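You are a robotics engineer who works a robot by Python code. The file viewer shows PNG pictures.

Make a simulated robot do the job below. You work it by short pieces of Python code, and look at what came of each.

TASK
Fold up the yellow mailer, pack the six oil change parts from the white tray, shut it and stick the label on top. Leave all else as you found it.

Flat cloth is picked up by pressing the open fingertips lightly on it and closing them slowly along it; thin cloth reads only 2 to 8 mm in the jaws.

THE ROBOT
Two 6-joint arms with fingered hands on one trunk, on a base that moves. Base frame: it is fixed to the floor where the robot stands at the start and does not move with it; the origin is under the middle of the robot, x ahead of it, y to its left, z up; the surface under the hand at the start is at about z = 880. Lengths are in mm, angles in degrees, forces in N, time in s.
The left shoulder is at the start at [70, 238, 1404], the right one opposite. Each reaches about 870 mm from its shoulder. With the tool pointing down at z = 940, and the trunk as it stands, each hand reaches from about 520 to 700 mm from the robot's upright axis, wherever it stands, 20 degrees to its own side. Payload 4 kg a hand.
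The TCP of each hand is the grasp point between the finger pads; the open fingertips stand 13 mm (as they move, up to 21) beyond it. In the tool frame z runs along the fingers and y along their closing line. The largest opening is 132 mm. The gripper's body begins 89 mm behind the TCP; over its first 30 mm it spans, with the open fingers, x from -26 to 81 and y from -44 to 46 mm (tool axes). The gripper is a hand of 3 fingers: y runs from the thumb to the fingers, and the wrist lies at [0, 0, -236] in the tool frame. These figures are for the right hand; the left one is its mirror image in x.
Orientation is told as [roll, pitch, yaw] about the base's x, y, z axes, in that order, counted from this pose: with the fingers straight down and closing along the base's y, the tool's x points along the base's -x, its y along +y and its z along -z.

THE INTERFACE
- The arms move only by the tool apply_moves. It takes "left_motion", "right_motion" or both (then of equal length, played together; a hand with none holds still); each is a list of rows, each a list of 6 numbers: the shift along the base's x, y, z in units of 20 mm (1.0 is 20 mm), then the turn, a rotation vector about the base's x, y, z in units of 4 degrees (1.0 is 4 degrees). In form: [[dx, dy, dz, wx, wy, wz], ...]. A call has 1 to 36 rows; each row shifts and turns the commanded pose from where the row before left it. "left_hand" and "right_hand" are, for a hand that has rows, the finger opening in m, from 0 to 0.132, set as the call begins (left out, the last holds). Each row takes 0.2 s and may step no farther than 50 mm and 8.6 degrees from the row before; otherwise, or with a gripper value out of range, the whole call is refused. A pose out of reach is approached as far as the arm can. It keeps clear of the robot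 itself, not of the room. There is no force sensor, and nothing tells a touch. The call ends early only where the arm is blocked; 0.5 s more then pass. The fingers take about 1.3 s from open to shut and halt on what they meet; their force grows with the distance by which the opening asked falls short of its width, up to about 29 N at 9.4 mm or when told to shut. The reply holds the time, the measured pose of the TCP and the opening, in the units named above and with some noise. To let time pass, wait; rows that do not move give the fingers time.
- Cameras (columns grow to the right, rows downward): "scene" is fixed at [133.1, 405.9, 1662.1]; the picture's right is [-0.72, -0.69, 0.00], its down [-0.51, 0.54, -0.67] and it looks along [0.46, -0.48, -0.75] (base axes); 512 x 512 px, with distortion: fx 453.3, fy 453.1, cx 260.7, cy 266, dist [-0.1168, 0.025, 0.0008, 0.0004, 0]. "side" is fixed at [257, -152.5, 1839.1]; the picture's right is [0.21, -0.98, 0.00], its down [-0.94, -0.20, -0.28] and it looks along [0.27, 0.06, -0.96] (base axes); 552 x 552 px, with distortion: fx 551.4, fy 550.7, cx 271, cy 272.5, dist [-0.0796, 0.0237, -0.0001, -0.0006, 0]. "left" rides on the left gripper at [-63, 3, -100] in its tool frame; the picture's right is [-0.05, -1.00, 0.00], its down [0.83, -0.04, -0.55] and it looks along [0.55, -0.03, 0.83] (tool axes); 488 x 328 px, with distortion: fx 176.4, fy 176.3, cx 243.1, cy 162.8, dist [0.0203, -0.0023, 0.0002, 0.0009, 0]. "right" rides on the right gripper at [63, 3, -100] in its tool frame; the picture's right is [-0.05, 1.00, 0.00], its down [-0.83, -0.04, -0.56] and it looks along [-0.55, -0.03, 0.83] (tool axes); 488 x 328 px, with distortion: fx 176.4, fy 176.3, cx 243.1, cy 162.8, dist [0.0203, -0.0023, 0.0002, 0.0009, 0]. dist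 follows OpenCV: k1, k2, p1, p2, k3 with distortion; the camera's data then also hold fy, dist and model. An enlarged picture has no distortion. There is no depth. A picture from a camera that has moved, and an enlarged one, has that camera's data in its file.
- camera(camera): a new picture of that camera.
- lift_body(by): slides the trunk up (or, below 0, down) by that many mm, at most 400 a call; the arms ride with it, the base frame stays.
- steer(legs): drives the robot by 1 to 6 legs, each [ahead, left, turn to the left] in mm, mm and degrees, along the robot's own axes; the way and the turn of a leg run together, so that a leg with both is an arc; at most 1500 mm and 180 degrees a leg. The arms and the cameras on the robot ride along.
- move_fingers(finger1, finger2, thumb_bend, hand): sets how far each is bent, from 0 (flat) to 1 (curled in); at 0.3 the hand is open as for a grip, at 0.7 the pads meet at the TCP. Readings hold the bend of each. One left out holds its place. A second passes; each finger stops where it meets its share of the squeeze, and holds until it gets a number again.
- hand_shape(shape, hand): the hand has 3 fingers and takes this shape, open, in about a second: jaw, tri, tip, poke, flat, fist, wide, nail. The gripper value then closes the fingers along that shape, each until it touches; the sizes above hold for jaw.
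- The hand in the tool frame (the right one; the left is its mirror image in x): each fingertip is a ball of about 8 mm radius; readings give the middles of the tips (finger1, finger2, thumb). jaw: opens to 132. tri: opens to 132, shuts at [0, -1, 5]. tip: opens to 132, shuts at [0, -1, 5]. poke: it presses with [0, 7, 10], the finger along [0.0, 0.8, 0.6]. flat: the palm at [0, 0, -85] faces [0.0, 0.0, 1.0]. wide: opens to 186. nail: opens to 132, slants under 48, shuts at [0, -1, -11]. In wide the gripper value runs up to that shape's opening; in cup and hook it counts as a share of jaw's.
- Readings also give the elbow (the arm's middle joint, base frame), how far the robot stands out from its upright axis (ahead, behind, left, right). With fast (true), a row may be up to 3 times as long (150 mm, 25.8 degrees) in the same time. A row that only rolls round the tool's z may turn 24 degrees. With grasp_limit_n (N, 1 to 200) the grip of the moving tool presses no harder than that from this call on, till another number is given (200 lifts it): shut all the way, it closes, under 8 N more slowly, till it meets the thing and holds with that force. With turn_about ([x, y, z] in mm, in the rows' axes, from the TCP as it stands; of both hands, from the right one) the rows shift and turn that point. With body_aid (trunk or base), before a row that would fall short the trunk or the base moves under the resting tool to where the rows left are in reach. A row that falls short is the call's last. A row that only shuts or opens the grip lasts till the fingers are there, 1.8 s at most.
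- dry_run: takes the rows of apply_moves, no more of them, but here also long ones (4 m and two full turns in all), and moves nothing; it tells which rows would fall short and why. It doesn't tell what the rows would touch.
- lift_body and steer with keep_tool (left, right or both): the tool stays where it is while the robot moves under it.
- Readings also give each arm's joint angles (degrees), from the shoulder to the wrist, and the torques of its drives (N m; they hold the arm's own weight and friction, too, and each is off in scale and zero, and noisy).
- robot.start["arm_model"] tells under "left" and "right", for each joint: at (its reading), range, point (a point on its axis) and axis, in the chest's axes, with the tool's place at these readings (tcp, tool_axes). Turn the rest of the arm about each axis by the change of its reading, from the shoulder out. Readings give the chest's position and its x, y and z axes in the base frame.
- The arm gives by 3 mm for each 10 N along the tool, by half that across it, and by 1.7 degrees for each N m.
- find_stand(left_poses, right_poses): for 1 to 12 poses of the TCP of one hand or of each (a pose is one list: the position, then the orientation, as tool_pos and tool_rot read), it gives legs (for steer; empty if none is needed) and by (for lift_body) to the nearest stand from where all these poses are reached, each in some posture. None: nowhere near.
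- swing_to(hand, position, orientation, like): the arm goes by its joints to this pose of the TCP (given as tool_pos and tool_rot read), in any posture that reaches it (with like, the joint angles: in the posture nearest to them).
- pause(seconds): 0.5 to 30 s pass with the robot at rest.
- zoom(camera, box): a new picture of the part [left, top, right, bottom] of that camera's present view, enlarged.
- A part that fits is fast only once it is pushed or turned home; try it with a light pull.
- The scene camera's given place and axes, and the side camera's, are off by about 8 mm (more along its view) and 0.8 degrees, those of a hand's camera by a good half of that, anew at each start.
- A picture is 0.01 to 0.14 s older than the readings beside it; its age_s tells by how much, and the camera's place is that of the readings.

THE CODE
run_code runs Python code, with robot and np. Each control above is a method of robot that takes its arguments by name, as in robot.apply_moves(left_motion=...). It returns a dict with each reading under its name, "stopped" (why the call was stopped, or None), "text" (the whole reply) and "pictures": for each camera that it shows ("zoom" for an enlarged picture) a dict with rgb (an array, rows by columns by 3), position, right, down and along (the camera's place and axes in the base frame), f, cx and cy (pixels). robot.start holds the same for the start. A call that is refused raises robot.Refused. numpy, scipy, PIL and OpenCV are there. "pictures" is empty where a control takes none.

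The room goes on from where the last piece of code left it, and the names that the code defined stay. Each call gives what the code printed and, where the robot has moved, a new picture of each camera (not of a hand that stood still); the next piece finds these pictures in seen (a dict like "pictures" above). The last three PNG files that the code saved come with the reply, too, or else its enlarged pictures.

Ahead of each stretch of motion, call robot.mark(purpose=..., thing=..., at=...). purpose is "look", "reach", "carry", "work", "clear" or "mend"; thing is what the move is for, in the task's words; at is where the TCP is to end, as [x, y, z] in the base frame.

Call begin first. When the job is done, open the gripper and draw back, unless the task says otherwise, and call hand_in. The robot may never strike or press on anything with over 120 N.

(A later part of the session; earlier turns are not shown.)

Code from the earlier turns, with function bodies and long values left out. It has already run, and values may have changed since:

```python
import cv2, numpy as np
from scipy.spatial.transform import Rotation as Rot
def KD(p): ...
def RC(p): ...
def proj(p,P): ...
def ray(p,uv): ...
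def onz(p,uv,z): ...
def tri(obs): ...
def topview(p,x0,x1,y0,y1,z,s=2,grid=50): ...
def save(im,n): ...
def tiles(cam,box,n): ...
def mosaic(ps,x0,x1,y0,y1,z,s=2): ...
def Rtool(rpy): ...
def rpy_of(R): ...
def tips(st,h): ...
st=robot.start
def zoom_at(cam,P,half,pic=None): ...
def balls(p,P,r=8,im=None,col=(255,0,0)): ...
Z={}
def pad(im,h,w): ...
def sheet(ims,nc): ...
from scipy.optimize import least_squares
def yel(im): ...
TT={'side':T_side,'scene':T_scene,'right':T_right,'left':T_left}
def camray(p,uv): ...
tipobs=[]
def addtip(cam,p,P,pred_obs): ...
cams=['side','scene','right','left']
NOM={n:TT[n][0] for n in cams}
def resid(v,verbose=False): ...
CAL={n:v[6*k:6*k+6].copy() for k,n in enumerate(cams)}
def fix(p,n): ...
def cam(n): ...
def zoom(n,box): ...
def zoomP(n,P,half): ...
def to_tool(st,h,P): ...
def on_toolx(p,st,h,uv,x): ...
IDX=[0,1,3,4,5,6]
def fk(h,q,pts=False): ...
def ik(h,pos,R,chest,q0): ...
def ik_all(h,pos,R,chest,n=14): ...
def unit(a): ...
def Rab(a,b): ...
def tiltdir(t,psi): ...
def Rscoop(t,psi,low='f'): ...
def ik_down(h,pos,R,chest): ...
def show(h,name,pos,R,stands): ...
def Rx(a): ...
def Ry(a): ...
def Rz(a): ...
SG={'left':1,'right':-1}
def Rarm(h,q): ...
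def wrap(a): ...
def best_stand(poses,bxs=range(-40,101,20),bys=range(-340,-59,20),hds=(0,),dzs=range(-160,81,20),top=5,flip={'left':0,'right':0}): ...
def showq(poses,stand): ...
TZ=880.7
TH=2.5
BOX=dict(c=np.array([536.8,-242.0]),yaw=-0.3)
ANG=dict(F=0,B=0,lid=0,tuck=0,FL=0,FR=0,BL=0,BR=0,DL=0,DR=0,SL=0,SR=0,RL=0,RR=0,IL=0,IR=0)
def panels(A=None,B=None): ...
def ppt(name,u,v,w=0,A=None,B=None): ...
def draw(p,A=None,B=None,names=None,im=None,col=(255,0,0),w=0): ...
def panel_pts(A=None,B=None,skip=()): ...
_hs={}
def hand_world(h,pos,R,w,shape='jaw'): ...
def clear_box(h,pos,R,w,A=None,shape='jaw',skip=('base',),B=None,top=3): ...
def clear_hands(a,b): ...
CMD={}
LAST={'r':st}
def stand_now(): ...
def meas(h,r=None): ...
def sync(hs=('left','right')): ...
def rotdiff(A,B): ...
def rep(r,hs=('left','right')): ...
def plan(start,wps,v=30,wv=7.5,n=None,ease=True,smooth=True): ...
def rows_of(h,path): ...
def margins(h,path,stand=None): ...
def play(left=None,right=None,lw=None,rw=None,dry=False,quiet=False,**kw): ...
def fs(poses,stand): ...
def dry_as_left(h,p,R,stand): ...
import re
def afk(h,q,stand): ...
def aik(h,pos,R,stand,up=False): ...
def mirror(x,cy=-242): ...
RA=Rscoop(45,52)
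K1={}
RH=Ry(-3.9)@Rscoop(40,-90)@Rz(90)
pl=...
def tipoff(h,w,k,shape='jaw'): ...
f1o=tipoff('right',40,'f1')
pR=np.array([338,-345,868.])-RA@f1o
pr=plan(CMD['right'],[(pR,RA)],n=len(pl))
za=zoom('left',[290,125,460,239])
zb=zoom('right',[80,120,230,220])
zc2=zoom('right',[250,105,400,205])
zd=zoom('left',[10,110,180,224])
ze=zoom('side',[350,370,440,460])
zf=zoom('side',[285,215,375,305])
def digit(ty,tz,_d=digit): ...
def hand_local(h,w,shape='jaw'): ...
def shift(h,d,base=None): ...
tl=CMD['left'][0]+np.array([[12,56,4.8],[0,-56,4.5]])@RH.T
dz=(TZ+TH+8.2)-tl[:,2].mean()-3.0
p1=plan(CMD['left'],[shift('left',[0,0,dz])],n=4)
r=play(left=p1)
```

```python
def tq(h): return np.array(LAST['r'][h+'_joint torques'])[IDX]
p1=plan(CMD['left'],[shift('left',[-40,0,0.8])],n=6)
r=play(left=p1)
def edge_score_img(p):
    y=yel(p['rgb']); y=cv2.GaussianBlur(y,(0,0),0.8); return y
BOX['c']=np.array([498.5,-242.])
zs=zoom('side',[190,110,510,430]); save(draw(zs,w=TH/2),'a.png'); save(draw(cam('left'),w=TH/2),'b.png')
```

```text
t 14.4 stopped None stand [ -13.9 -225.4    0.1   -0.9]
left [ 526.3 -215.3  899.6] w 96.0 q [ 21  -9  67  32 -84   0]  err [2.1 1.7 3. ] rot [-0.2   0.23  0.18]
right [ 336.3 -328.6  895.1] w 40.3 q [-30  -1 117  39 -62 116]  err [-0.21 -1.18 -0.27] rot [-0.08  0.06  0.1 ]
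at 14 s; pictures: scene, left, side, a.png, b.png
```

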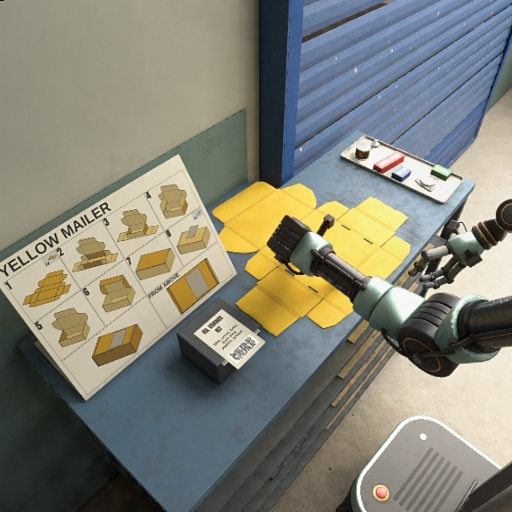

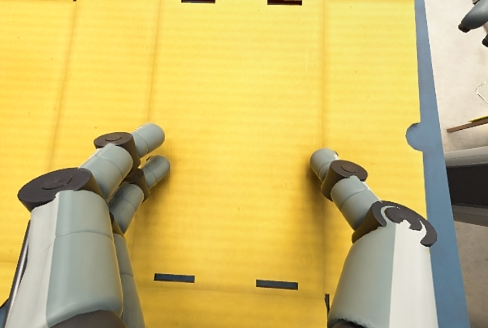

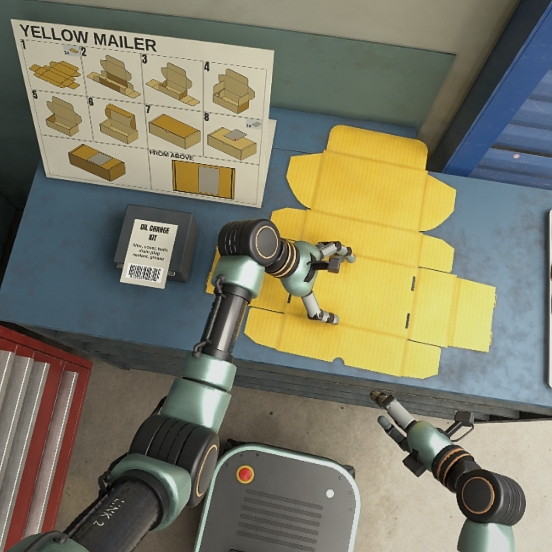

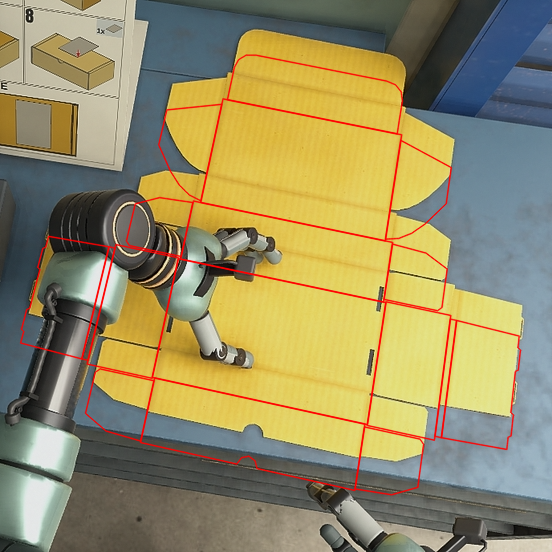

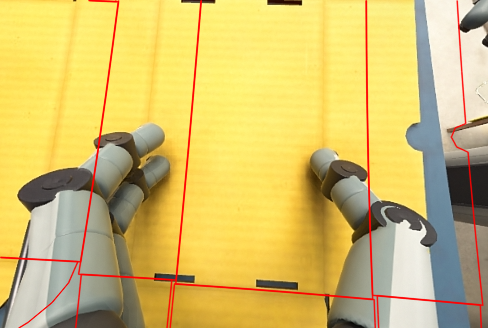

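```python
def ymask(im):
    f=cv2.GaussianBlur(im,(0,0),0.6).astype(np.float32); R,G,Bc=f[...,0],f[...,1],f[...,2]
    return (((R+G)/2-Bc)>38)&(R>G*0.93)&(G>R*0.55)&(R>70)
def sdist(p):
    if '_sd' not in p:
        m=ymask(p['rgb']).astype(np.uint8)
        p['_sd']=np.where(m>0,-(cv2.distanceTransform(m,cv2.DIST_L2,5)-0.5),cv2.distanceTransform(1-m,cv2.DIST_L2,5)-0.5).astype(np.float32)
    return p['_sd']
from scipy.ndimage import map_coordinates
def outline_local():
    out={}
    for n,(R,t,poly) in panels().items():
        e=np.vstack([np.linspace(poly[i],poly[(i+1)%len(poly)],int(np.linalg.norm(poly[i]-poly[(i+1)%len(poly)])/4)+2)[:-1] for i in range(len(poly))])
        out[n]=np.c_[e,np.full(len(e),TH/2*0.6)]
    return out
OL=outline_local()
def outline(A,B): 
    pn=panels(A,B); return np.vstack([pn[n][1]+OL[n]@pn[n][0].T for n in OL])
OLN=np.concatenate([[n]*len(OL[n]) for n in OL])
def silh(p,A,B):
    m=np.zeros(p['rgb'].shape[:2],np.uint8)
    for n,(R,t,poly) in panels(A,B).items():
        uv=proj(p,t+OL[n]@R.T)
        if np.abs(uv).max()<9000: cv2.fillPoly(m,[np.round(uv*8).astype(np.int32)],1,cv2.LINE_8,3)
    return cv2.morphologyEx(m,cv2.MORPH_CLOSE,np.ones((3,3),np.uint8))
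def fit(pics,keys=(),pose=True,A0=None,gates=(14,8,4,2.5),commit=True,hands=True):
    A={**ANG,**(A0 or {})}; x=np.array([*BOX['c'],BOX['yaw']]+[A[k] for k in keys],float); x0=x.copy()
    def un(x): return {**A,**dict(zip(keys,x[3:]))},dict(c=x[:2],yaw=x[2])
    HS=[hand_world(h,*meas(h),LAST['r'][h+'_width']) for h in SG]
    for g in gates:
        a,b=un(x); P=outline(a,b); sel=[]
        for p in pics:
            uv=proj(p,P); h,w=p['rgb'].shape[:2]; ok=(uv[:,0]>2)&(uv[:,0]<w-3)&(uv[:,1]>2)&(uv[:,1]<h-3)
            din=cv2.distanceTransform(silh(p,a,b),cv2.DIST_L2,3); i=np.where(ok)[0]
            i=i[map_coordinates(din,uv[i,::-1].T,order=1)<1.6]
            sc=((P[i]-p['position'])@p['along'])/p['f']
            d=map_coordinates(sdist(p),uv[i,::-1].T,order=1)*sc; k=np.abs(d)<g
            if hands:
                D=P[i]-p['position']; Ld=np.linalg.norm(D,axis=1); D=D/Ld[:,None]
                for C,rr,_ in HS:
                    E=C-p['position']; tt=D@E.T; dd=np.sqrt(np.maximum((E**2).sum(1)[None]-tt**2,0))
                    k&=~((dd<rr[None]+4)&(tt>25)).any(1)
            sel.append((i[k],sc[k]))
        def f(x):
            a,b=un(x); P=outline(a,b)
            o=[map_coordinates(sdist(p),proj(p,P[i])[:,::-1].T,order=1,mode='nearest')*sc for p,(i,sc) in zip(pics,sel) if len(i)]
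            return np.r_[np.concatenate(o),(x-x0)[:3]*(0.02 if pose else 100),(x-x0)[3:]*0.02]
        s=least_squares(f,x,loss='soft_l1',f_scale=g/5,diff_step=None,x_scale=1,jac=lambda x:np.array([(f(x+0.3*e)-f(x-0.3*e))/0.6 for e in np.eye(len(x))]).T,max_nfev=15); x=s.x
    a,b=un(x); nn=np.concatenate([OLN[i] for i,_ in sel])
    print('box',np.round(x[:3],2),{k:(round(float(a[k]),1),int((nn==k).sum())) for k in keys},'n',len(nn),'rms',round(float(np.sqrt(np.mean(s.fun**2))),2))
    if commit: ANG.update(a); BOX.update(b)
    return a,b
BOX['c']=np.array([531,-242.]); zc=zoom('scene',[200,150,420,370])
fit([zs]); fit([zc],commit=False); zr=zoom('right',[90,0,290,134]); fit([zr],commit=False);
save(draw(zs,w=TH/2),'a.png'); save(draw(zr,w=TH/2),'b.png')
zz=zoom('side',[345,335,445,435]); save(topview(zz,340,440,-430,-270,TZ,6,10),'c.png')
```

```text
box [ 532.26 -242.13   -0.16] {} n 467 rms 0.88
box [ 532.49 -243.19   -0.18] {} n 478 rms 0.86
box [ 526.42 -249.53   -0.06] {} n 106 rms 0.3
at 14 s; pictures: a.png, b.png, c.png
```

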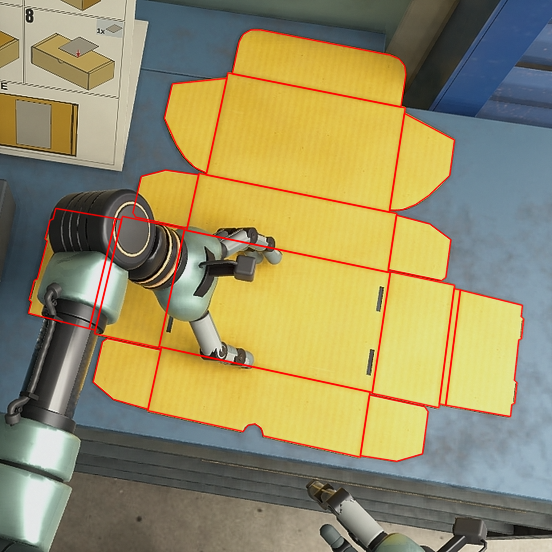

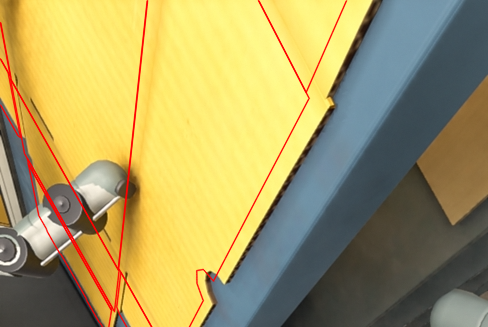

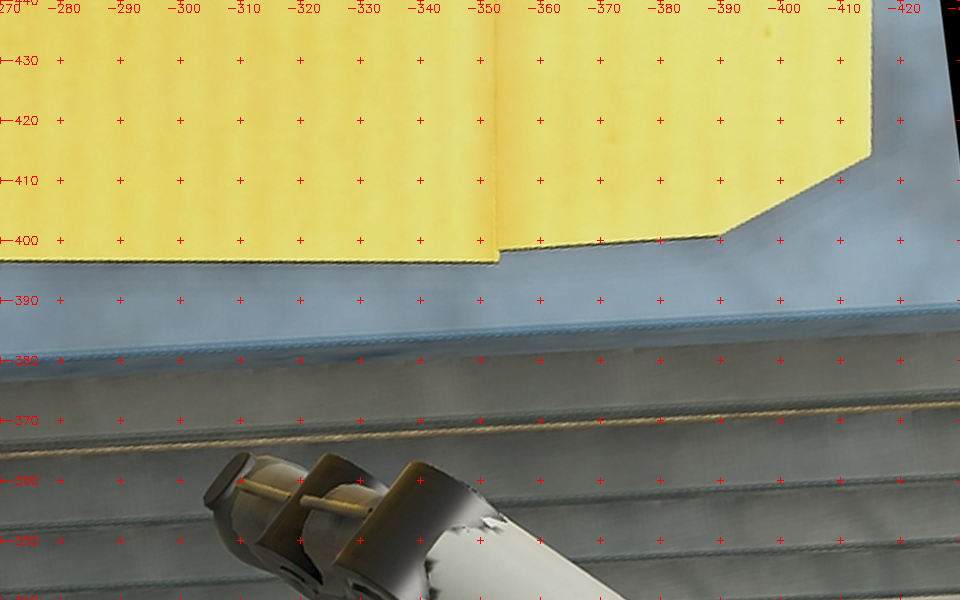

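```python
fit([zs,zc])
RA=Rscoop(42,36); f1o=tipoff('right',40,'f1')
def at_tip(P,R,o): return (np.array(P,float)-R@o,R)
pl=plan(CMD['left'],[shift('left',[3,-1,9]),shift('left',[36,-11,9]),shift('left',[39,-12,-0.5])],n=7)
pr=plan(CMD['right'],[at_tip([360,-343,893],RA,f1o),at_tip([384.5,-340,895.5],RA,f1o)],n=7)
print(margins('left',pl),margins('right',pr),[margins('right',[at_tip([465.5-73*np.cos(np.radians(a)),-340,882+73*np.sin(np.radians(a))],RA,f1o)])[0] for a in (7,45,90,115)])
for p,R in pr: C,rr,N=hand_world('right',p,R,40); k=C[:,2]-rr<TZ+1; print((C[k,0]+rr[k]).max().round(0) if k.any() else '-',end=' ')
robot.mark(purpose='reach',thing='yellow mailer, front wall',at=pr[-1][0].tolist())
r=play(left=pl,right=pr); print(tips(r,'right'),r['right_fingertips'])
zr=zoomP('right',tips(r,'right')[:1],60); save(draw(zr,w=TH/2,im=balls(zr,tips(r,'right'))),'a.png')
zc=zoomP('scene',tips(r,'right')[:1],42); save(draw(zc,w=TH/2,im=balls(zc,tips(r,'right'))),'b.png')
zl=zoomP('left',tips(r,'right')[:1],42); save(draw(zl,w=TH/2,im=balls(zl,tips(r,'right'))),'c.png')
```

```text
box [ 532.31 -242.5    -0.17] {} n 949 rms 0.91
(1.1, array([3., 0., 4., 0., 1., 1.])) (-12.6, array([3., 3., 2., 5., 1., 3.])) [-10.7, -15.2, -10.5, -5.6]
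345.0 348.0 354.0 - - - - t 15.8 stopped None stand [ -13.9 -225.4    0.1   -0.9]
left [ 549.7 -222.7  907.2] w 96.1 q [ 26 -10  60  31 -82  -1]  err [-13.5   6.3  11.1] rot [0.09 0.06 0.01]
right [ 350.4 -326.   909.4] w 40.3 q [-31  -9 121  28 -62 124]  err [-41.67  -6.33  -8.84] rot [ 1.07 -0.68  6.4 ]
[[ 346.3  -347.13  886.37]
 [ 328.99 -328.81  886.27]
 [ 369.57 -309.06  926.42]] [[13.0, 28.3, 4.9], [-12.2, 28.8, 4.8], [0.3, -30.3, 5.1]]
at 16 s; pictures: scene, right, left, side, a.png, b.png, c.png
```

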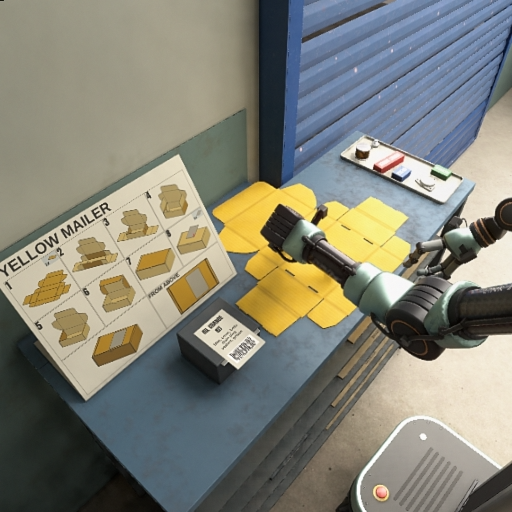

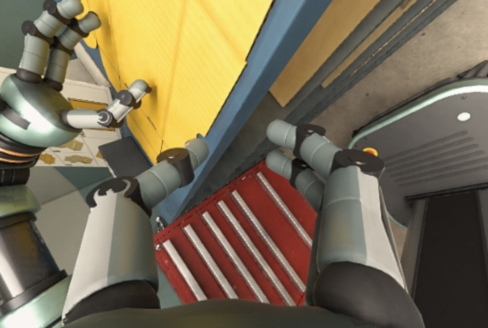

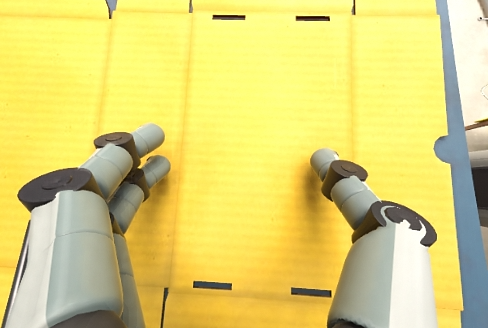

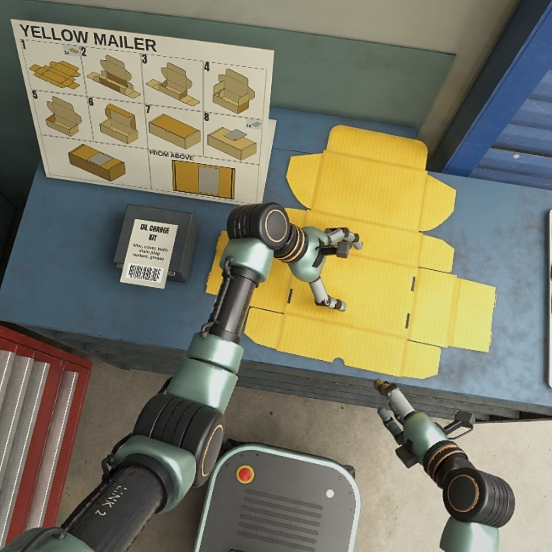

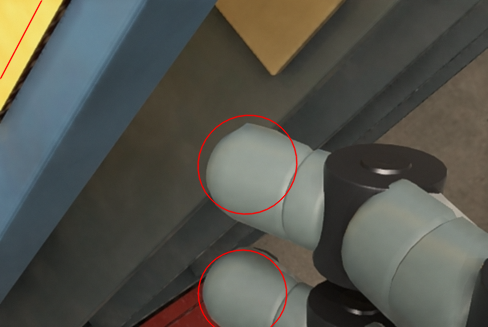

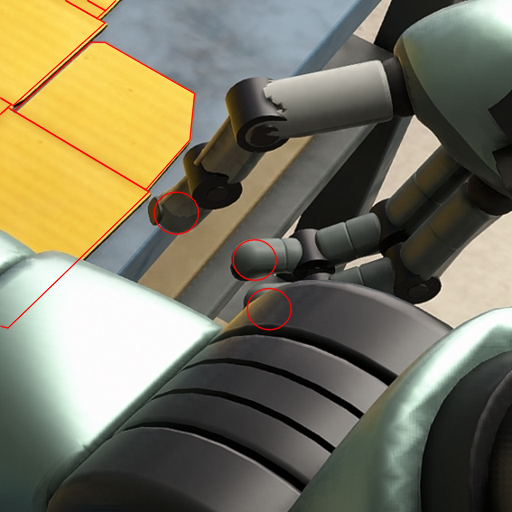

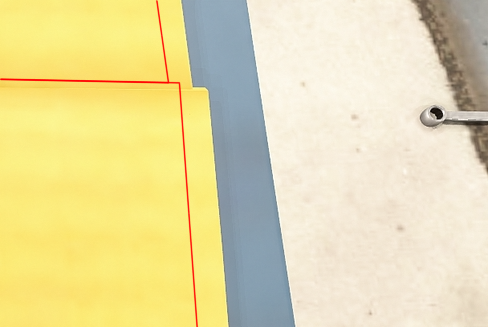

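```python
print(r['text'][:500])
RAW=lambda n,box: robot.zoom(camera=n,box=box)['pictures']['zoom']
def unfix(q,n):
    p={k:v for k,v in q.items() if k!='_sd'}; R2=RC(q); R=Rot.from_rotvec(np.radians(CAL[n][3:])).as_matrix().T@R2
    p['position']=q['position']-R.T@CAL[n][:3]; p['right'],p['down'],p['along']=R; return p
DATA=[]  # (cam, set id, box id, raw picture, reading)
for n in cams:
    for p in TT[n]: DATA.append((n,0,0,p,st))
for n in ('left','right'): DATA.append((n,1,0,unfix(K1[n],n),None))
for bx in ([0,0,250,168],[238,0,488,168],[0,160,250,328],[238,160,488,328]): DATA.append(('left',2,1,RAW('left',bx),r))
for bx in ([70,0,200,87],[170,0,300,87],[90,80,220,167]): DATA.append(('right',2,1,RAW('right',bx),r))
for bx in ([195,115,355,275],[345,115,505,275],[195,235,355,395],[345,235,505,395]): DATA.append(('side',2,1,RAW('side',bx),r))
for bx in ([200,160,320,280],[300,160,420,280],[220,230,340,350]): DATA.append(('scene',2,1,RAW('scene',bx),r))
# free outline of the flat blank, top face, with slots
A0={k:0 for k in ANG}; B0=dict(c=np.zeros(2),yaw=0)
P=outline(A0,B0); P[:,2]=0
g=np.zeros((2400,2400),np.uint8)
for n,(R,t,poly) in panels(A0,B0).items(): cv2.fillPoly(g,[np.round((t+np.c_[poly,np.zeros(len(poly))]@R.T)[:,:2]*3+1200).astype(np.int32)],1)
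g=cv2.morphologyEx(g,cv2.MORPH_CLOSE,np.ones((15,15),np.uint8)); dd=cv2.distanceTransform(g,cv2.DIST_L2,5)
FREE=P[dd[np.round(P[:,1]*3+1200).astype(int),np.round(P[:,0]*3+1200).astype(int)]<2.5]
sl=np.array([[sx*x,sy*y,0] for sx in (1,-1) for sy in (1,-1) for x,y in [(a,b) for a in (25,30,35,40,45) for b in (104.4,108.9)]+[(21.2,106.7),(49.2,106.7)]*3])
FREE=np.vstack([FREE,sl])
def applycal(p,c,e=None):
    q=dict(p); R=RC(p); c=c if e is None else c+e
    q['position']=np.array(p['position'],float)+R.T@c[:3]; q['right'],q['down'],q['along']=Rot.from_rotvec(np.radians(c[3:])).as_matrix()@R; return q
for d in DATA: sdist(d[3])
ekeys=[(n,s) for n in ('left','right') for s in (0,1,2)]
tipobs2=[(n,0,P_,dn,NOM[n]) for n,P_,dn in tipobs]
def unpack(x):
    C={n:x[6*k:6*k+6] for k,n in enumerate(cams)}; Bx=[x[24:27],x[27:30]]; return C,Bx,x[30],x[31],x[32],{k:x[33+6*i:39+6*i] for i,k in enumerate(ekeys)}
def wp(b,z,sc,gr): 
    Q=FREE*sc; Q=Q@Rz(b[2]).T+[b[0],b[1],z]; return Q
x=np.r_[np.concatenate([CAL[n] for n in cams]),536.8,-242,-0.3,532.3,-242.5,-0.17,883.3,1,0,np.zeros(36)]
for gate in (9,5,2.5,1.8):
    C,Bx,z,sc,gr,E=unpack(x); sel=[]
    for n,s,b,p,rd in DATA:
        q=applycal(p,C[n],E.get((n,s))); Q=wp(Bx[b],z,sc,gr); uv=proj(q,Q); h,w=p['rgb'].shape[:2]
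        i=np.where((uv[:,0]>3)&(uv[:,0]<w-4)&(uv[:,1]>3)&(uv[:,1]<h-4))[0]
        k=((Q[i]-q['position'])@q['along'])/q['f']; d=map_coordinates(p['_sd'],uv[i,::-1].T,order=1)*k
        ok=np.abs(d)<gate; sel.append((i[ok],k[ok]))
    def f(x):
        C,Bx,z,sc,gr,E=unpack(x); o=[]
        for (n,s,b,p,rd),(i,k) in zip(DATA,sel):
            if len(i): o.append((map_coordinates(p['_sd'],proj(applycal(p,C[n],E.get((n,s))),wp(Bx[b],z,sc,gr)[i])[:,::-1].T,order=1,mode='nearest')*k+gr)/1.5)
        for n,s,P_,dn,p in tipobs2:
            q=applycal(p,C[n]); o.append(np.cross(P_-q['position'],RC(q).T@dn)/1.3)
        for n in cams:
            s=1 if n in('side','scene') else 0.55; o.append(C[n]/(np.array([6,6,10,.6,.6,.6])*s))
        for k in ekeys: o.append(E[k]/np.array([.8,.8,.8,.12,.12,.12]))
        o.append([(z-883.3)/0.7,(sc-1)/0.01]); return np.concatenate(o)
    stp=np.r_[np.tile([.4,.4,.4,.04,.04,.04],4),.4,.4,.05,.4,.4,.05,.4,.001,.1,np.tile([.4,.4,.4,.04,.04,.04],6)]
    s_=least_squares(f,x,loss='soft_l1',x_scale=stp,jac=lambda x:np.array([(f(x+e)-f(x-e))/(2*e.sum()) for e in np.diag(stp)]).T,max_nfev=6); x=s_.x
    print(gate,[len(i) for i,_ in sel],np.sqrt(np.mean(s_.fun**2)))
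C,Bx,z,sc,gr,E=unpack(x); print(C,Bx,z,sc*1000,gr,E,sep='\n')
```

```text
time_s: 15.8
left_tool_pos: [549.7, -222.7, 907.2]
left_tool_rot: [5.0, -39.8, -93.2]
left_width: 96.1
left_shape: jaw
left_bend: [0.41, 0.41, 0.41]
left_fingertips: [[-11.8, 56.1, 4.8], [12.6, 56.2, 5.3], [0.2, -56.8, 2.9]]
left_joint angles: [26.4, -9.5, 0.0, 60.5, 31.4, -81.8, -0.6]
left_joint torques: [8.86, -1.06, -0.59, 5.18, 0.94, 0.06, 0.04]
left_elbow: [224.8, -41.9, 1134.3]
right_tool_pos: [350.4, -326.0, 909.4]
right_tool_rot: [-43.2, -0.4, 132.4]
right_width: 40.3
right_shape: jaw
ri
9 [46, 143, 86, 84, 32, 44, 64, 112, 67, 138, 68, 119, 98, 152, 77, 116, 169, 97, 166, 118, 45, 67, 66, 245, 316, 22, 61, 16, 47, 57, 16, 137, 151, 142, 143, 204, 225, 227, 198] 0.9947578208446325
5 [46, 143, 86, 85, 31, 41, 64, 111, 51, 132, 64, 119, 96, 143, 77, 116, 170, 91, 157, 111, 36, 66, 65, 237, 309, 22, 61, 16, 46, 55, 16, 112, 144, 141, 138, 204, 220, 224, 199] 0.5580120796114152
2.5 [46, 143, 86, 85, 31, 39, 64, 111, 44, 129, 62, 119, 96, 137, 77, 116, 167, 85, 145, 105, 26, 65, 64, 231, 293, 22, 61, 16, 46, 53, 16, 103, 134, 141, 135, 204, 216, 222, 197] 0.3659075846763086
1.8 [46, 143, 86, 85, 31, 39, 64, 110, 43, 128, 62, 119, 95, 137, 77, 115, 164, 85, 139, 103, 24, 63, 64, 218, 264, 22, 61, 16, 46, 50, 16, 101, 131, 141, 133, 204, 213, 218, 196] 0.31606272453458184
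{'side': array([ -1.55, -10.48,  -3.5 ,   0.26,  -0.12,  -0.11]), 'scene': array([ -5.42, -12.61,  -5.61,   0.13,   0.04,   0.42]), 'right': array([ 4.13,  6.02, -3.24, -0.05, -0.25,  0.34]), 'left': array([ 1.67, -1.48,  5.7 , -0.06, -0.45,  0.29])}
[array([ 536.42, -242.11,   -0.34]), array([ 530.72, -242.45,   -0.14])]
882.6643311273543
999.976519339443
0.4363630616510957
{('left', 0): array([-0.38, -0.28, -0.04,  0.03, -0.05,  0.04]), ('left', 1): array([ 0.63,  0.79,  0.22, -0.09, -0.02, -0.02]), ('left', 2): array([-0.48, -0.66,  0.11,  0.03,  0.05,  0.02]), ('right', 0): array([-0.12, -0.42, -0.31, -0.01,  0.04, -0.01]), ('right', 1): array([ 1.42, -0.32,  0.7 , -0.06, -0.03, -0.  ]), ('right', 2): array([-1.17,  0.31, -0.07,  0.03, -0.03,  0.05])}
at 16 s; pictures: 144_zoom.png, 145_zoom.png, 146_zoom.png
```

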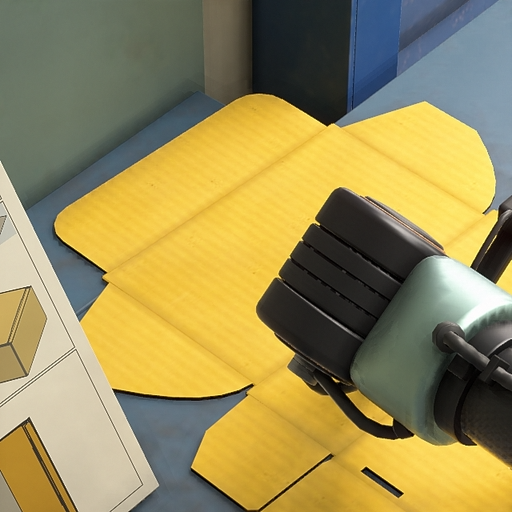

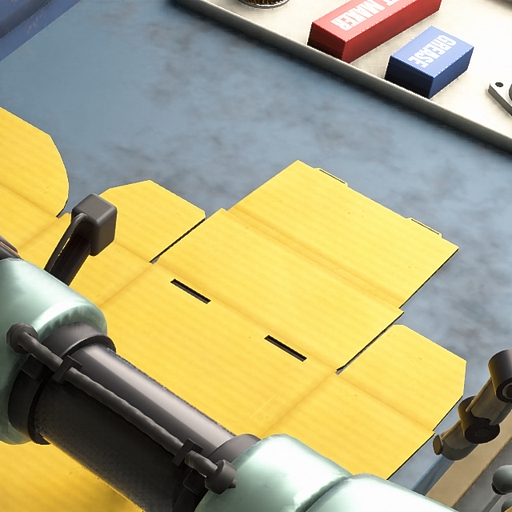

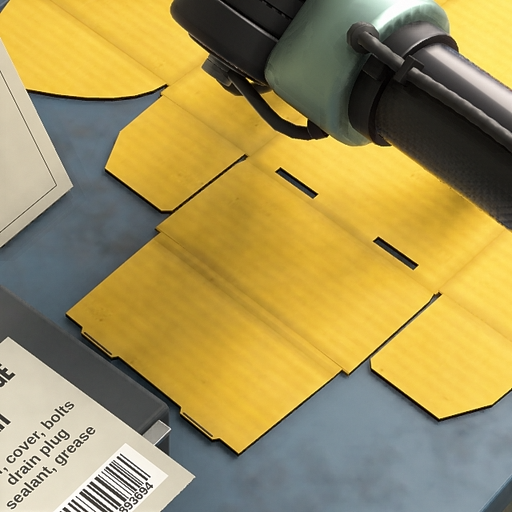

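```python
print(r['text'][-700:])
camof=dict(tray_r='right',tray_r1='right',tray_r2='right',tray_s='scene',tray_s1='scene',tray_s2='scene',lab_s='scene',lab_l='left',board='side',board2='left',lab_side='side',**{n:n for n in cams})
K1raw={k:unfix(p,camof[k]) for k,p in K1.items()}
CAL.update({n:C[n].copy() for n in cams}); K1={k:fix(p,camof[k]) for k,p in K1raw.items()}
TZ=880.2; BOX.update(c=np.array([530.7,-242.4]),yaw=-0.14)
_play=play
def play(left=None,right=None,lw=None,rw=None,dry=False,quiet=False,**kw):
    a={h+'_motion':rows_of(h,p) for h,p in (('left',left),('right',right)) if p}
    for k in a:
        t=robot.dry_run(**{k:a[k]})['text']
        if not t.startswith('every row is in reach'): raise RuntimeError(t[:500])
    if dry: print('in reach'); return
    r=_play(left,right,lw,rw,False,quiet,**kw)
    extra=[l for l in r['text'].split('\n') if not re.match(r'(time_s|left_|right_|trunk travel|robot x|stands out|chest )',l)]
    if extra: print('NOTE',extra)
    return r
CMD['left']=pl[3]; print(pl[3][0],meas('left')[0]); print([p.round(1) for p,_ in pr[:5]],meas('right')[0])
for t,psi,y in ((42,45,-342),(42,50,-342),(48,45,-342),(45,48,-343)):
    R=Rscoop(t,psi); print(t,psi,[margins('right',[at_tip([464.2-73*np.cos(np.radians(a)),y,882+73*np.sin(np.radians(a))],R,f1o)])[0] for a in (7,45,90,115)])
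```

```text
3, 5.1]]
right_joint angles: [-31.4, -8.7, 0.0, 120.8, 27.6, -61.5, 123.7]
right_joint torques: [0.21, -2.05, 0.65, 6.12, 0.22, 0.65, 0.05]
right_elbow: [-82.7, -416.6, 1117.3]
right hand out of reach, approached as far as the arm can: row 4 (row 4: the arm would meet the robot's body; short by 9.0 mm and 3.0 degrees)
left joints allow a turn about the tool's z of: [170.0, -170.0]
right joints allow a turn about the tool's z of: [40.0, -290.0]
trunk travel left (down, up): [-850.0, 90.0]
robot x, y, heading: [-13.9, -225.4, 0.1]
stands out: [636.0, 235.0, 301.0, 300.0]
chest position: [-12.5, -226.7, 1403.6]
chest axes: [[1.0, -0.0027, -0.0014], [0.0027, 1.0, 0.0001], [0.0014, -0.0001, 1.0]]
[ 549.47 -224.73  905.6 ] [ 549.7 -222.7  907.2]
[array([ 337.8, -327.1,  898.7]), array([ 342.6, -326.2,  904.8]), array([ 350. , -325.1,  909.7]), array([ 359.1, -323.8,  913.5]), array([ 369.3, -322.4,  916.1])] [ 350.4 -326.   909.4]
42 45 [4.0, 1.6, 4.3, 7.1]
42 50 [10.4, 8.9, 10.8, 12.6]
48 45 [13.8, 12.5, 13.7, 15.1]
45 48 [13.8, 12.6, 13.9, 15.3]
at 16 s; pictures: none, as the robot has not moved
```

```python
CMD['right']=meas('right')
RA=Rscoop(45,44)
tl_goal=np.array([563,-226,896.2])
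pl=plan(CMD['left'],[([561,-226,904],RH),(tl_goal,RH)],n=6)
pr=plan(CMD['right'],[at_tip([368,-344,895],RA,f1o),at_tip([384,-342,894.5],RA,f1o)],n=6)
robot.mark(purpose='reach',thing='yellow mailer, front wall',at=pr[-1][0].tolist())
r=play(left=pl,right=pr); print(tips(r,'right'),r['right_fingertips'],tips(r,'left'))
def look(h,k=slice(0,1),cs=('right','scene','side'),half=(60,42,46),P=None,name='a.png'):
    ims=[]; T=tips(LAST['r'],h)
    for n,hf in zip(cs,half):
        z=zoomP(n,T[k] if P is None else P,hf); Z[n]=z; ims.append(draw(z,im=balls(z,T,col=(0,255,0))))
    save(sheet(ims,len(ims)),name)
look('right')
```

```text
t 17.3 stopped None stand [ -13.9 -225.4    0.1   -0.7]
left [ 563.3 -225.5  900.1] w 96.0 q [ 30  -9  53  33 -79  -2]  err [0.3 0.5 3.9] rot [-0.1   0.22 -0.02]
right [ 388.  -320.9  918.5] w 40.3 q [-25  -8 117  28 -64 124]  err [0.2  0.75 0.35] rot [-0.28  0.15 -0.1 ]
NOTE ["left joints allow a turn about the tool's z of: [170.0, -170.0]", "right joints allow a turn about the tool's z of: [40.0, -290.0]"]
[[ 385.03 -341.85  895.13]
 [ 367.25 -323.99  894.81]
 [ 406.29 -303.67  936.19]] [[13.0, 28.3, 4.9], [-12.2, 28.8, 4.8], [0.3, -30.3, 5.1]] [[ 619.03 -237.63  907.62]
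 [ 620.17 -219.29  891.56]
 [ 505.5  -228.23  893.59]]
at 17 s; pictures: scene, right, left, side, a.png
```

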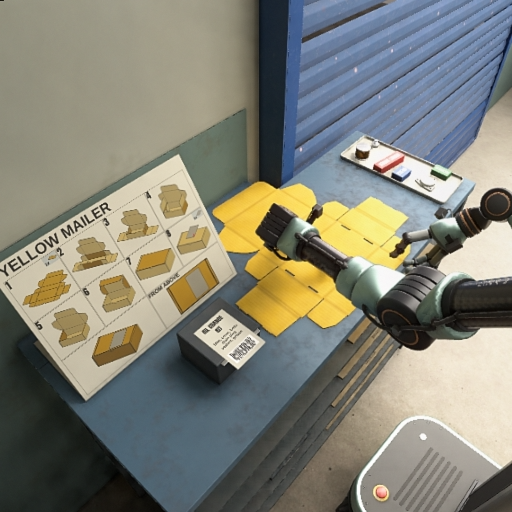

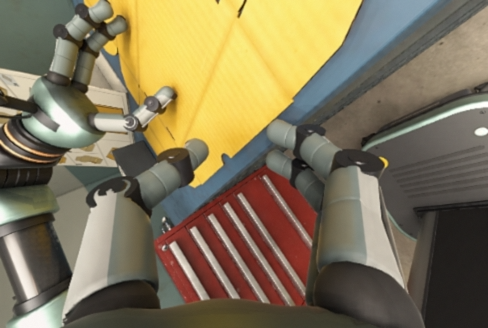

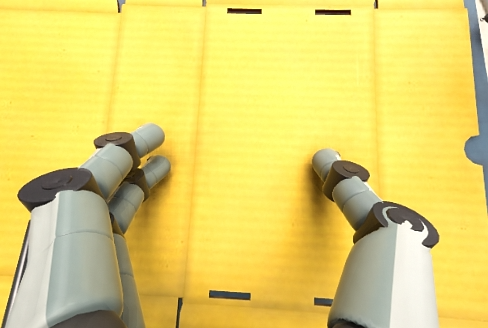

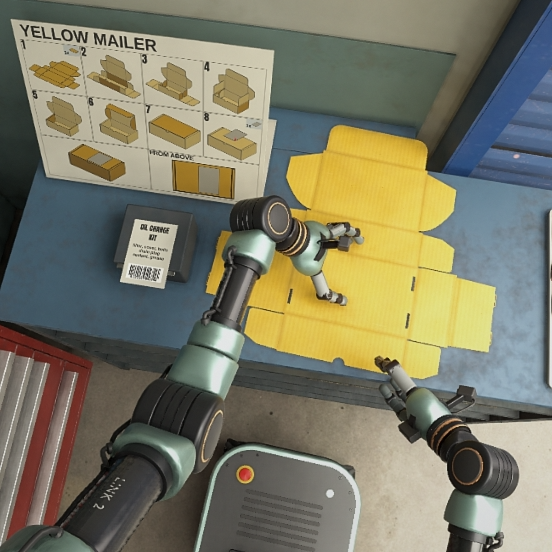

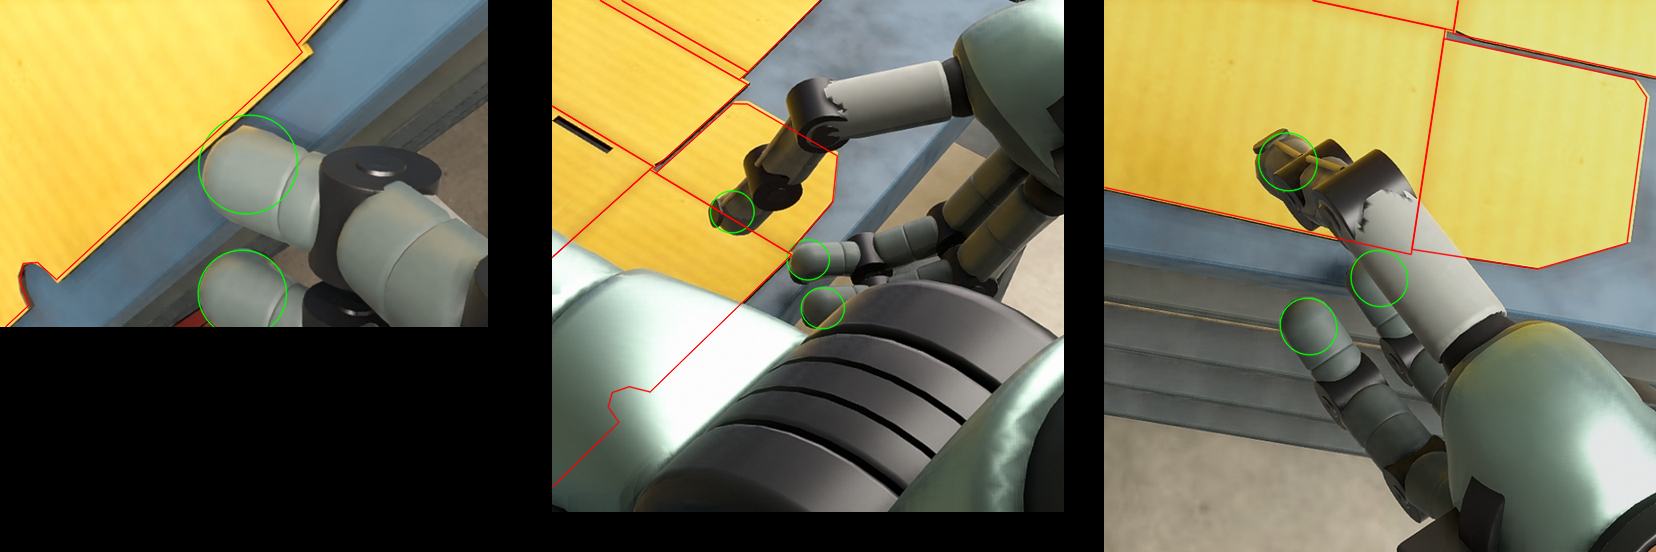

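```python
_p2=play
def play(*a,**k):
    import io,contextlib
    b=io.StringIO()
    try:
        with contextlib.redirect_stdout(b): r=_p2(*a,**k)
    finally:
        for l in b.getvalue().split('\n'):
            if l.startswith('NOTE'):
                e=[x for x in eval(l[5:]) if 'joints allow a turn' not in x]
                if e: print('NOTE',e)
            elif l: print(l)
    return r
robot.mark(purpose='work',thing='yellow mailer: fold up the front wall',at=at_tip([392.5,-342,888.5],RA,f1o)[0].tolist())
r=play(right=plan(CMD['right'],[at_tip([385.5,-342,888.5],RA,f1o)],n=2),quiet=True); print(tips(r,'right')[0],r['right_fingertips'],tq('right'))
r=play(right=plan(CMD['right'],[at_tip([392.5,-342,888.5],RA,f1o)],n=3),quiet=True); print(tips(r,'right')[0],r['right_fingertips'],tq('right'))
look('right',half=(40,42,46))
```

```text
[ 386.13 -343.25  889.73] [[13.0, 28.3, 4.9], [-12.2, 28.8, 4.8], [0.3, -30.3, 5.1]] [ 2.81 -1.53  6.1   0.27  0.71  0.15]
[ 392.61 -340.43  890.72] [[11.9, 26.8, 5.7], [-12.2, 28.8, 4.8], [0.3, -30.3, 5.1]] [ 3.33 -1.55  6.    0.    0.76  0.18]
at 19 s; pictures: scene, right, side, a.png
```

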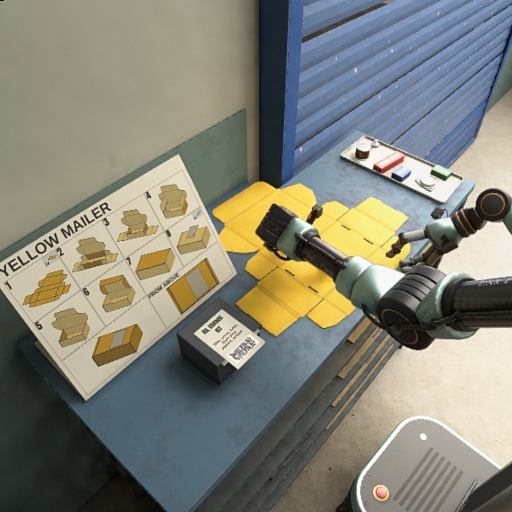

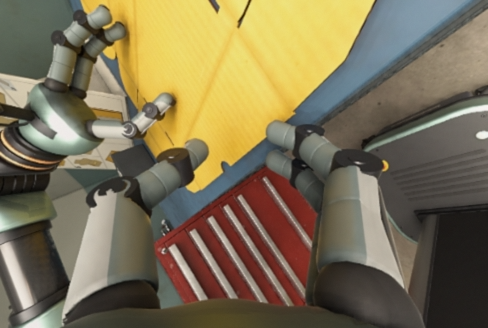

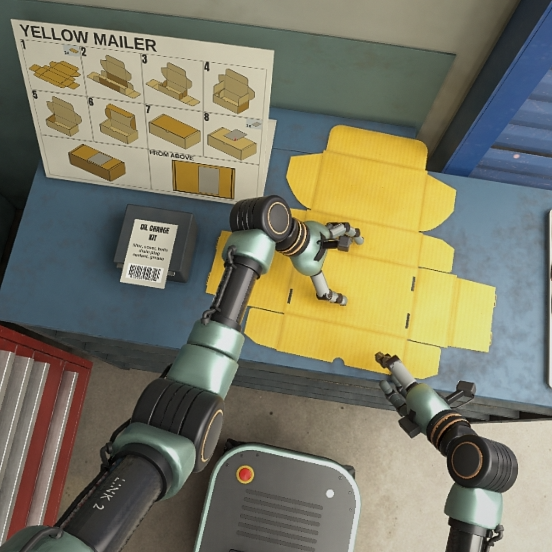

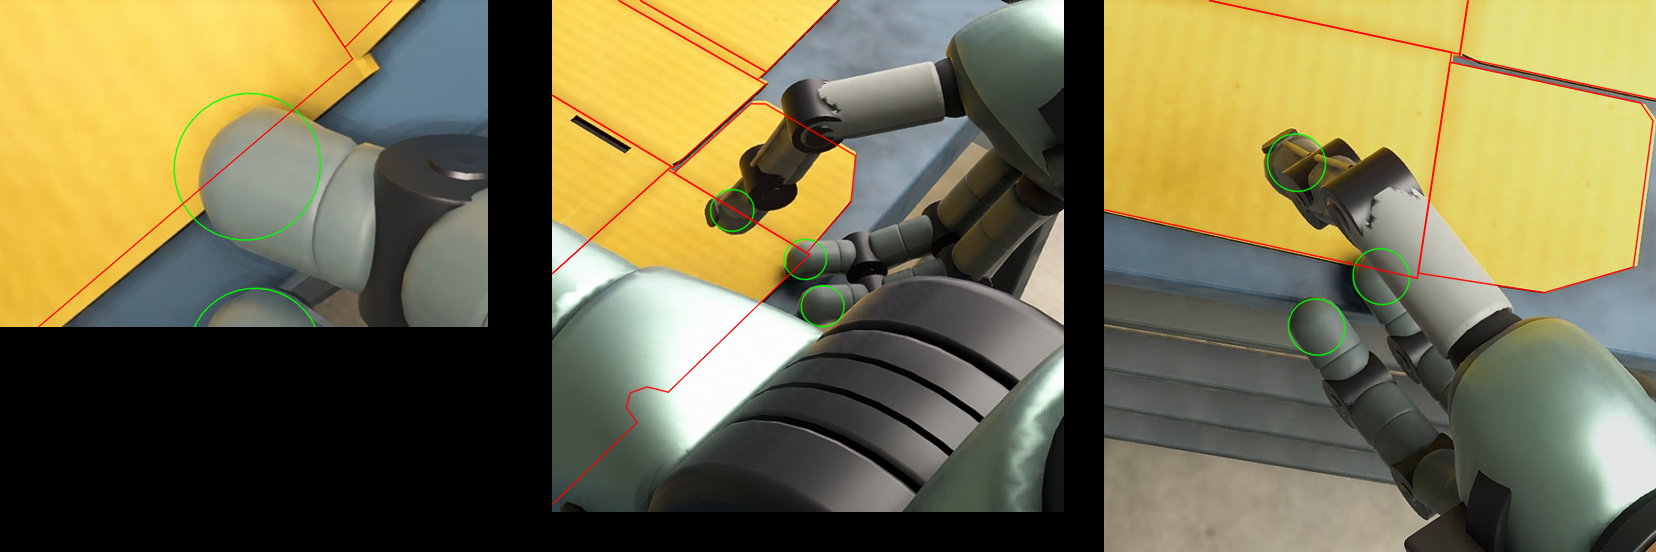

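```python
TL=tips(r,'left');TR=tips(r,'right')
z1=zoomP('right',TL[2:],30); z2=zoomP('right',TL[:2],36); z3=zoomP('side',TR[2:],30); z4=zoomP('scene',TR[:1],30); z5=zoomP('side',TL[2:],30); z6=zoomP('right',TR[2:],40)
save(sheet([z1['rgb'],z2['rgb'],z6['rgb']],3),'a.png'); save(sheet([z3['rgb'],z4['rgb'],z5['rgb']],3),'b.png')
print(proj(cam('left'),TR[:1]))
```

```text
[[482.06  13.21]]
at 19 s; pictures: a.png, b.png
```

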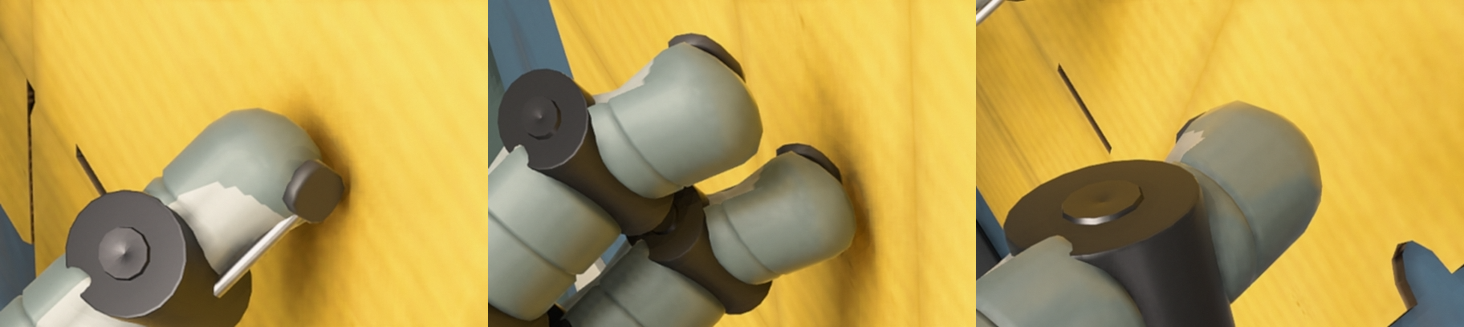

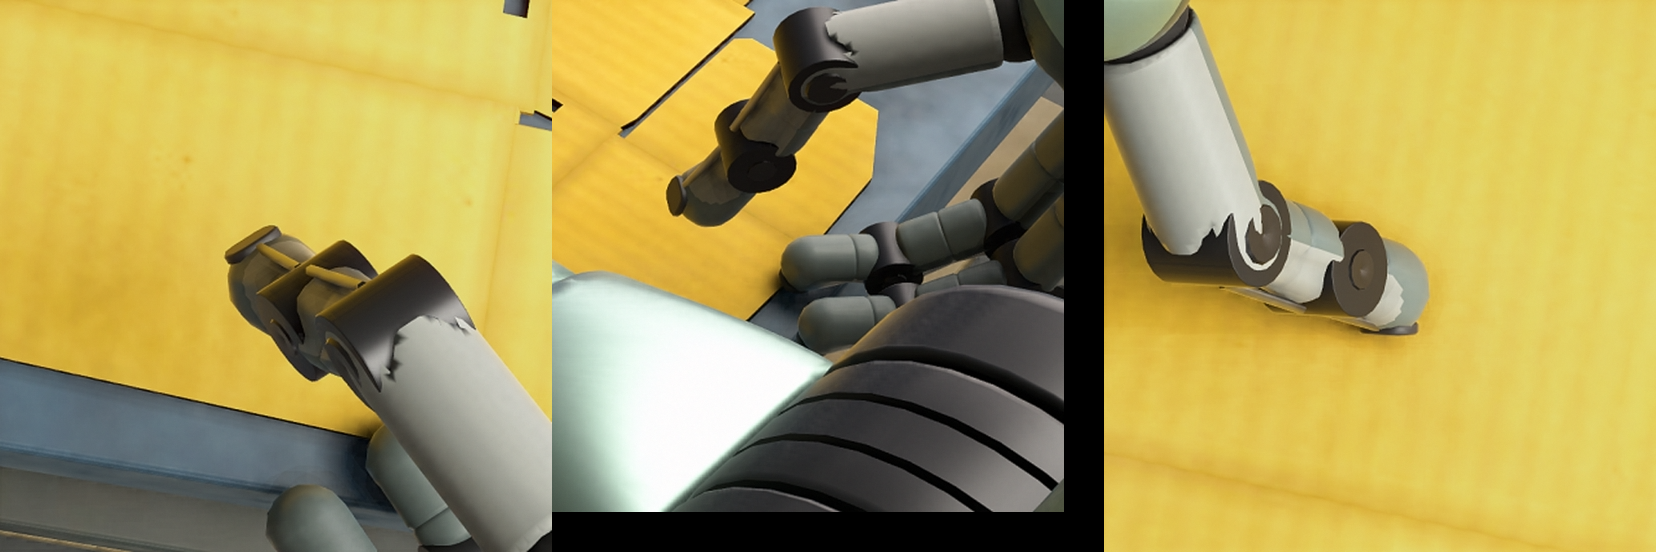

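```python
zn=zoom('right',[250,105,400,205])
def edges(im): return cv2.Canny(cv2.GaussianBlur(im,(0,0),1),20,50)
o=zn['rgb'].copy(); o[edges(zc2['rgb'])>0]=(255,0,0)
save(cv2.resize(o,None,fx=2,fy=2,interpolation=cv2.INTER_CUBIC),'a.png')
z7=zoom('left',[440,0,488,40]); save(z7['rgb'],'b.png')
```

```text
at 19 s; pictures: a.png, b.png
```

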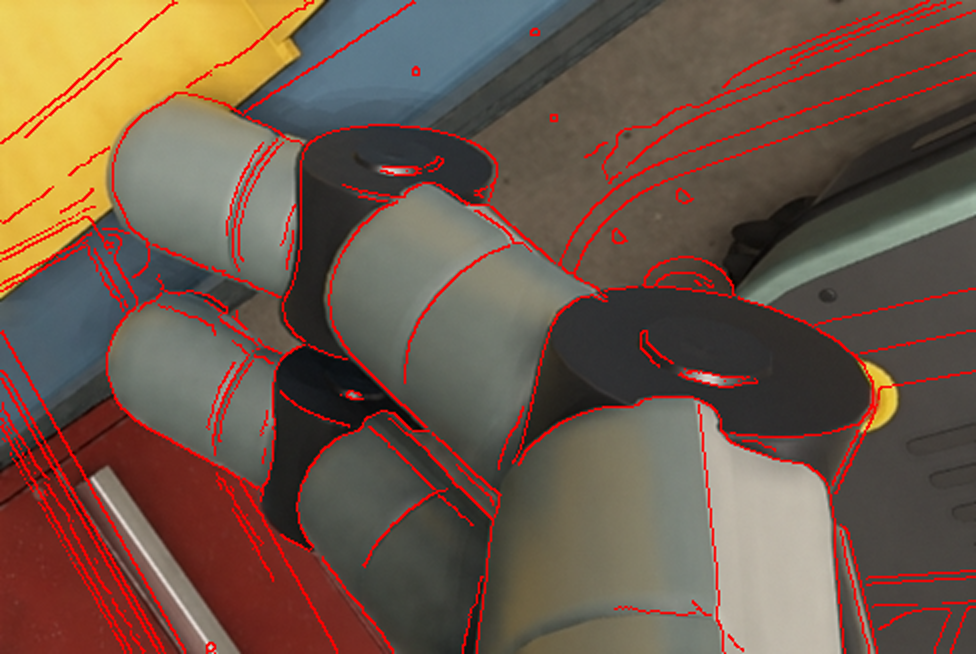

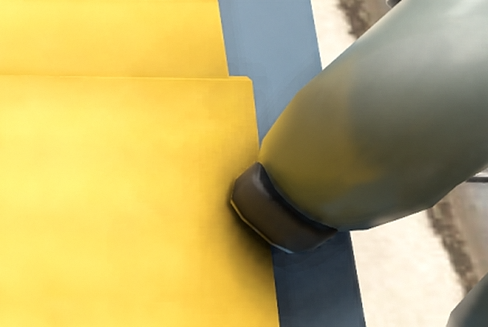

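```python
def arcF(a,rad,y=-342): return [464.0-rad*np.cos(np.radians(a)),y,881.5+rad*np.sin(np.radians(a))]
path=[at_tip(arcF(a,rd),RA,f1o) for a,rd in ((6,70.8),(9,71.0),(13,71.5),(18,72),(24,72.5),(30,72.7),(36,72.9))]
r=play(right=path,quiet=True); print(tips(r,'right')[0],r['right_fingertips'],tq('right'))
look('right',half=(80,42,46))
```

```text
[ 405.93 -342.06  925.12] [[12.2, 27.7, 5.4], [-12.2, 28.8, 4.8], [0.3, -30.3, 5.1]] [ 3.57 -2.52  6.14  0.11  0.59  0.16]
at 21 s; pictures: scene, right, side, a.png
```

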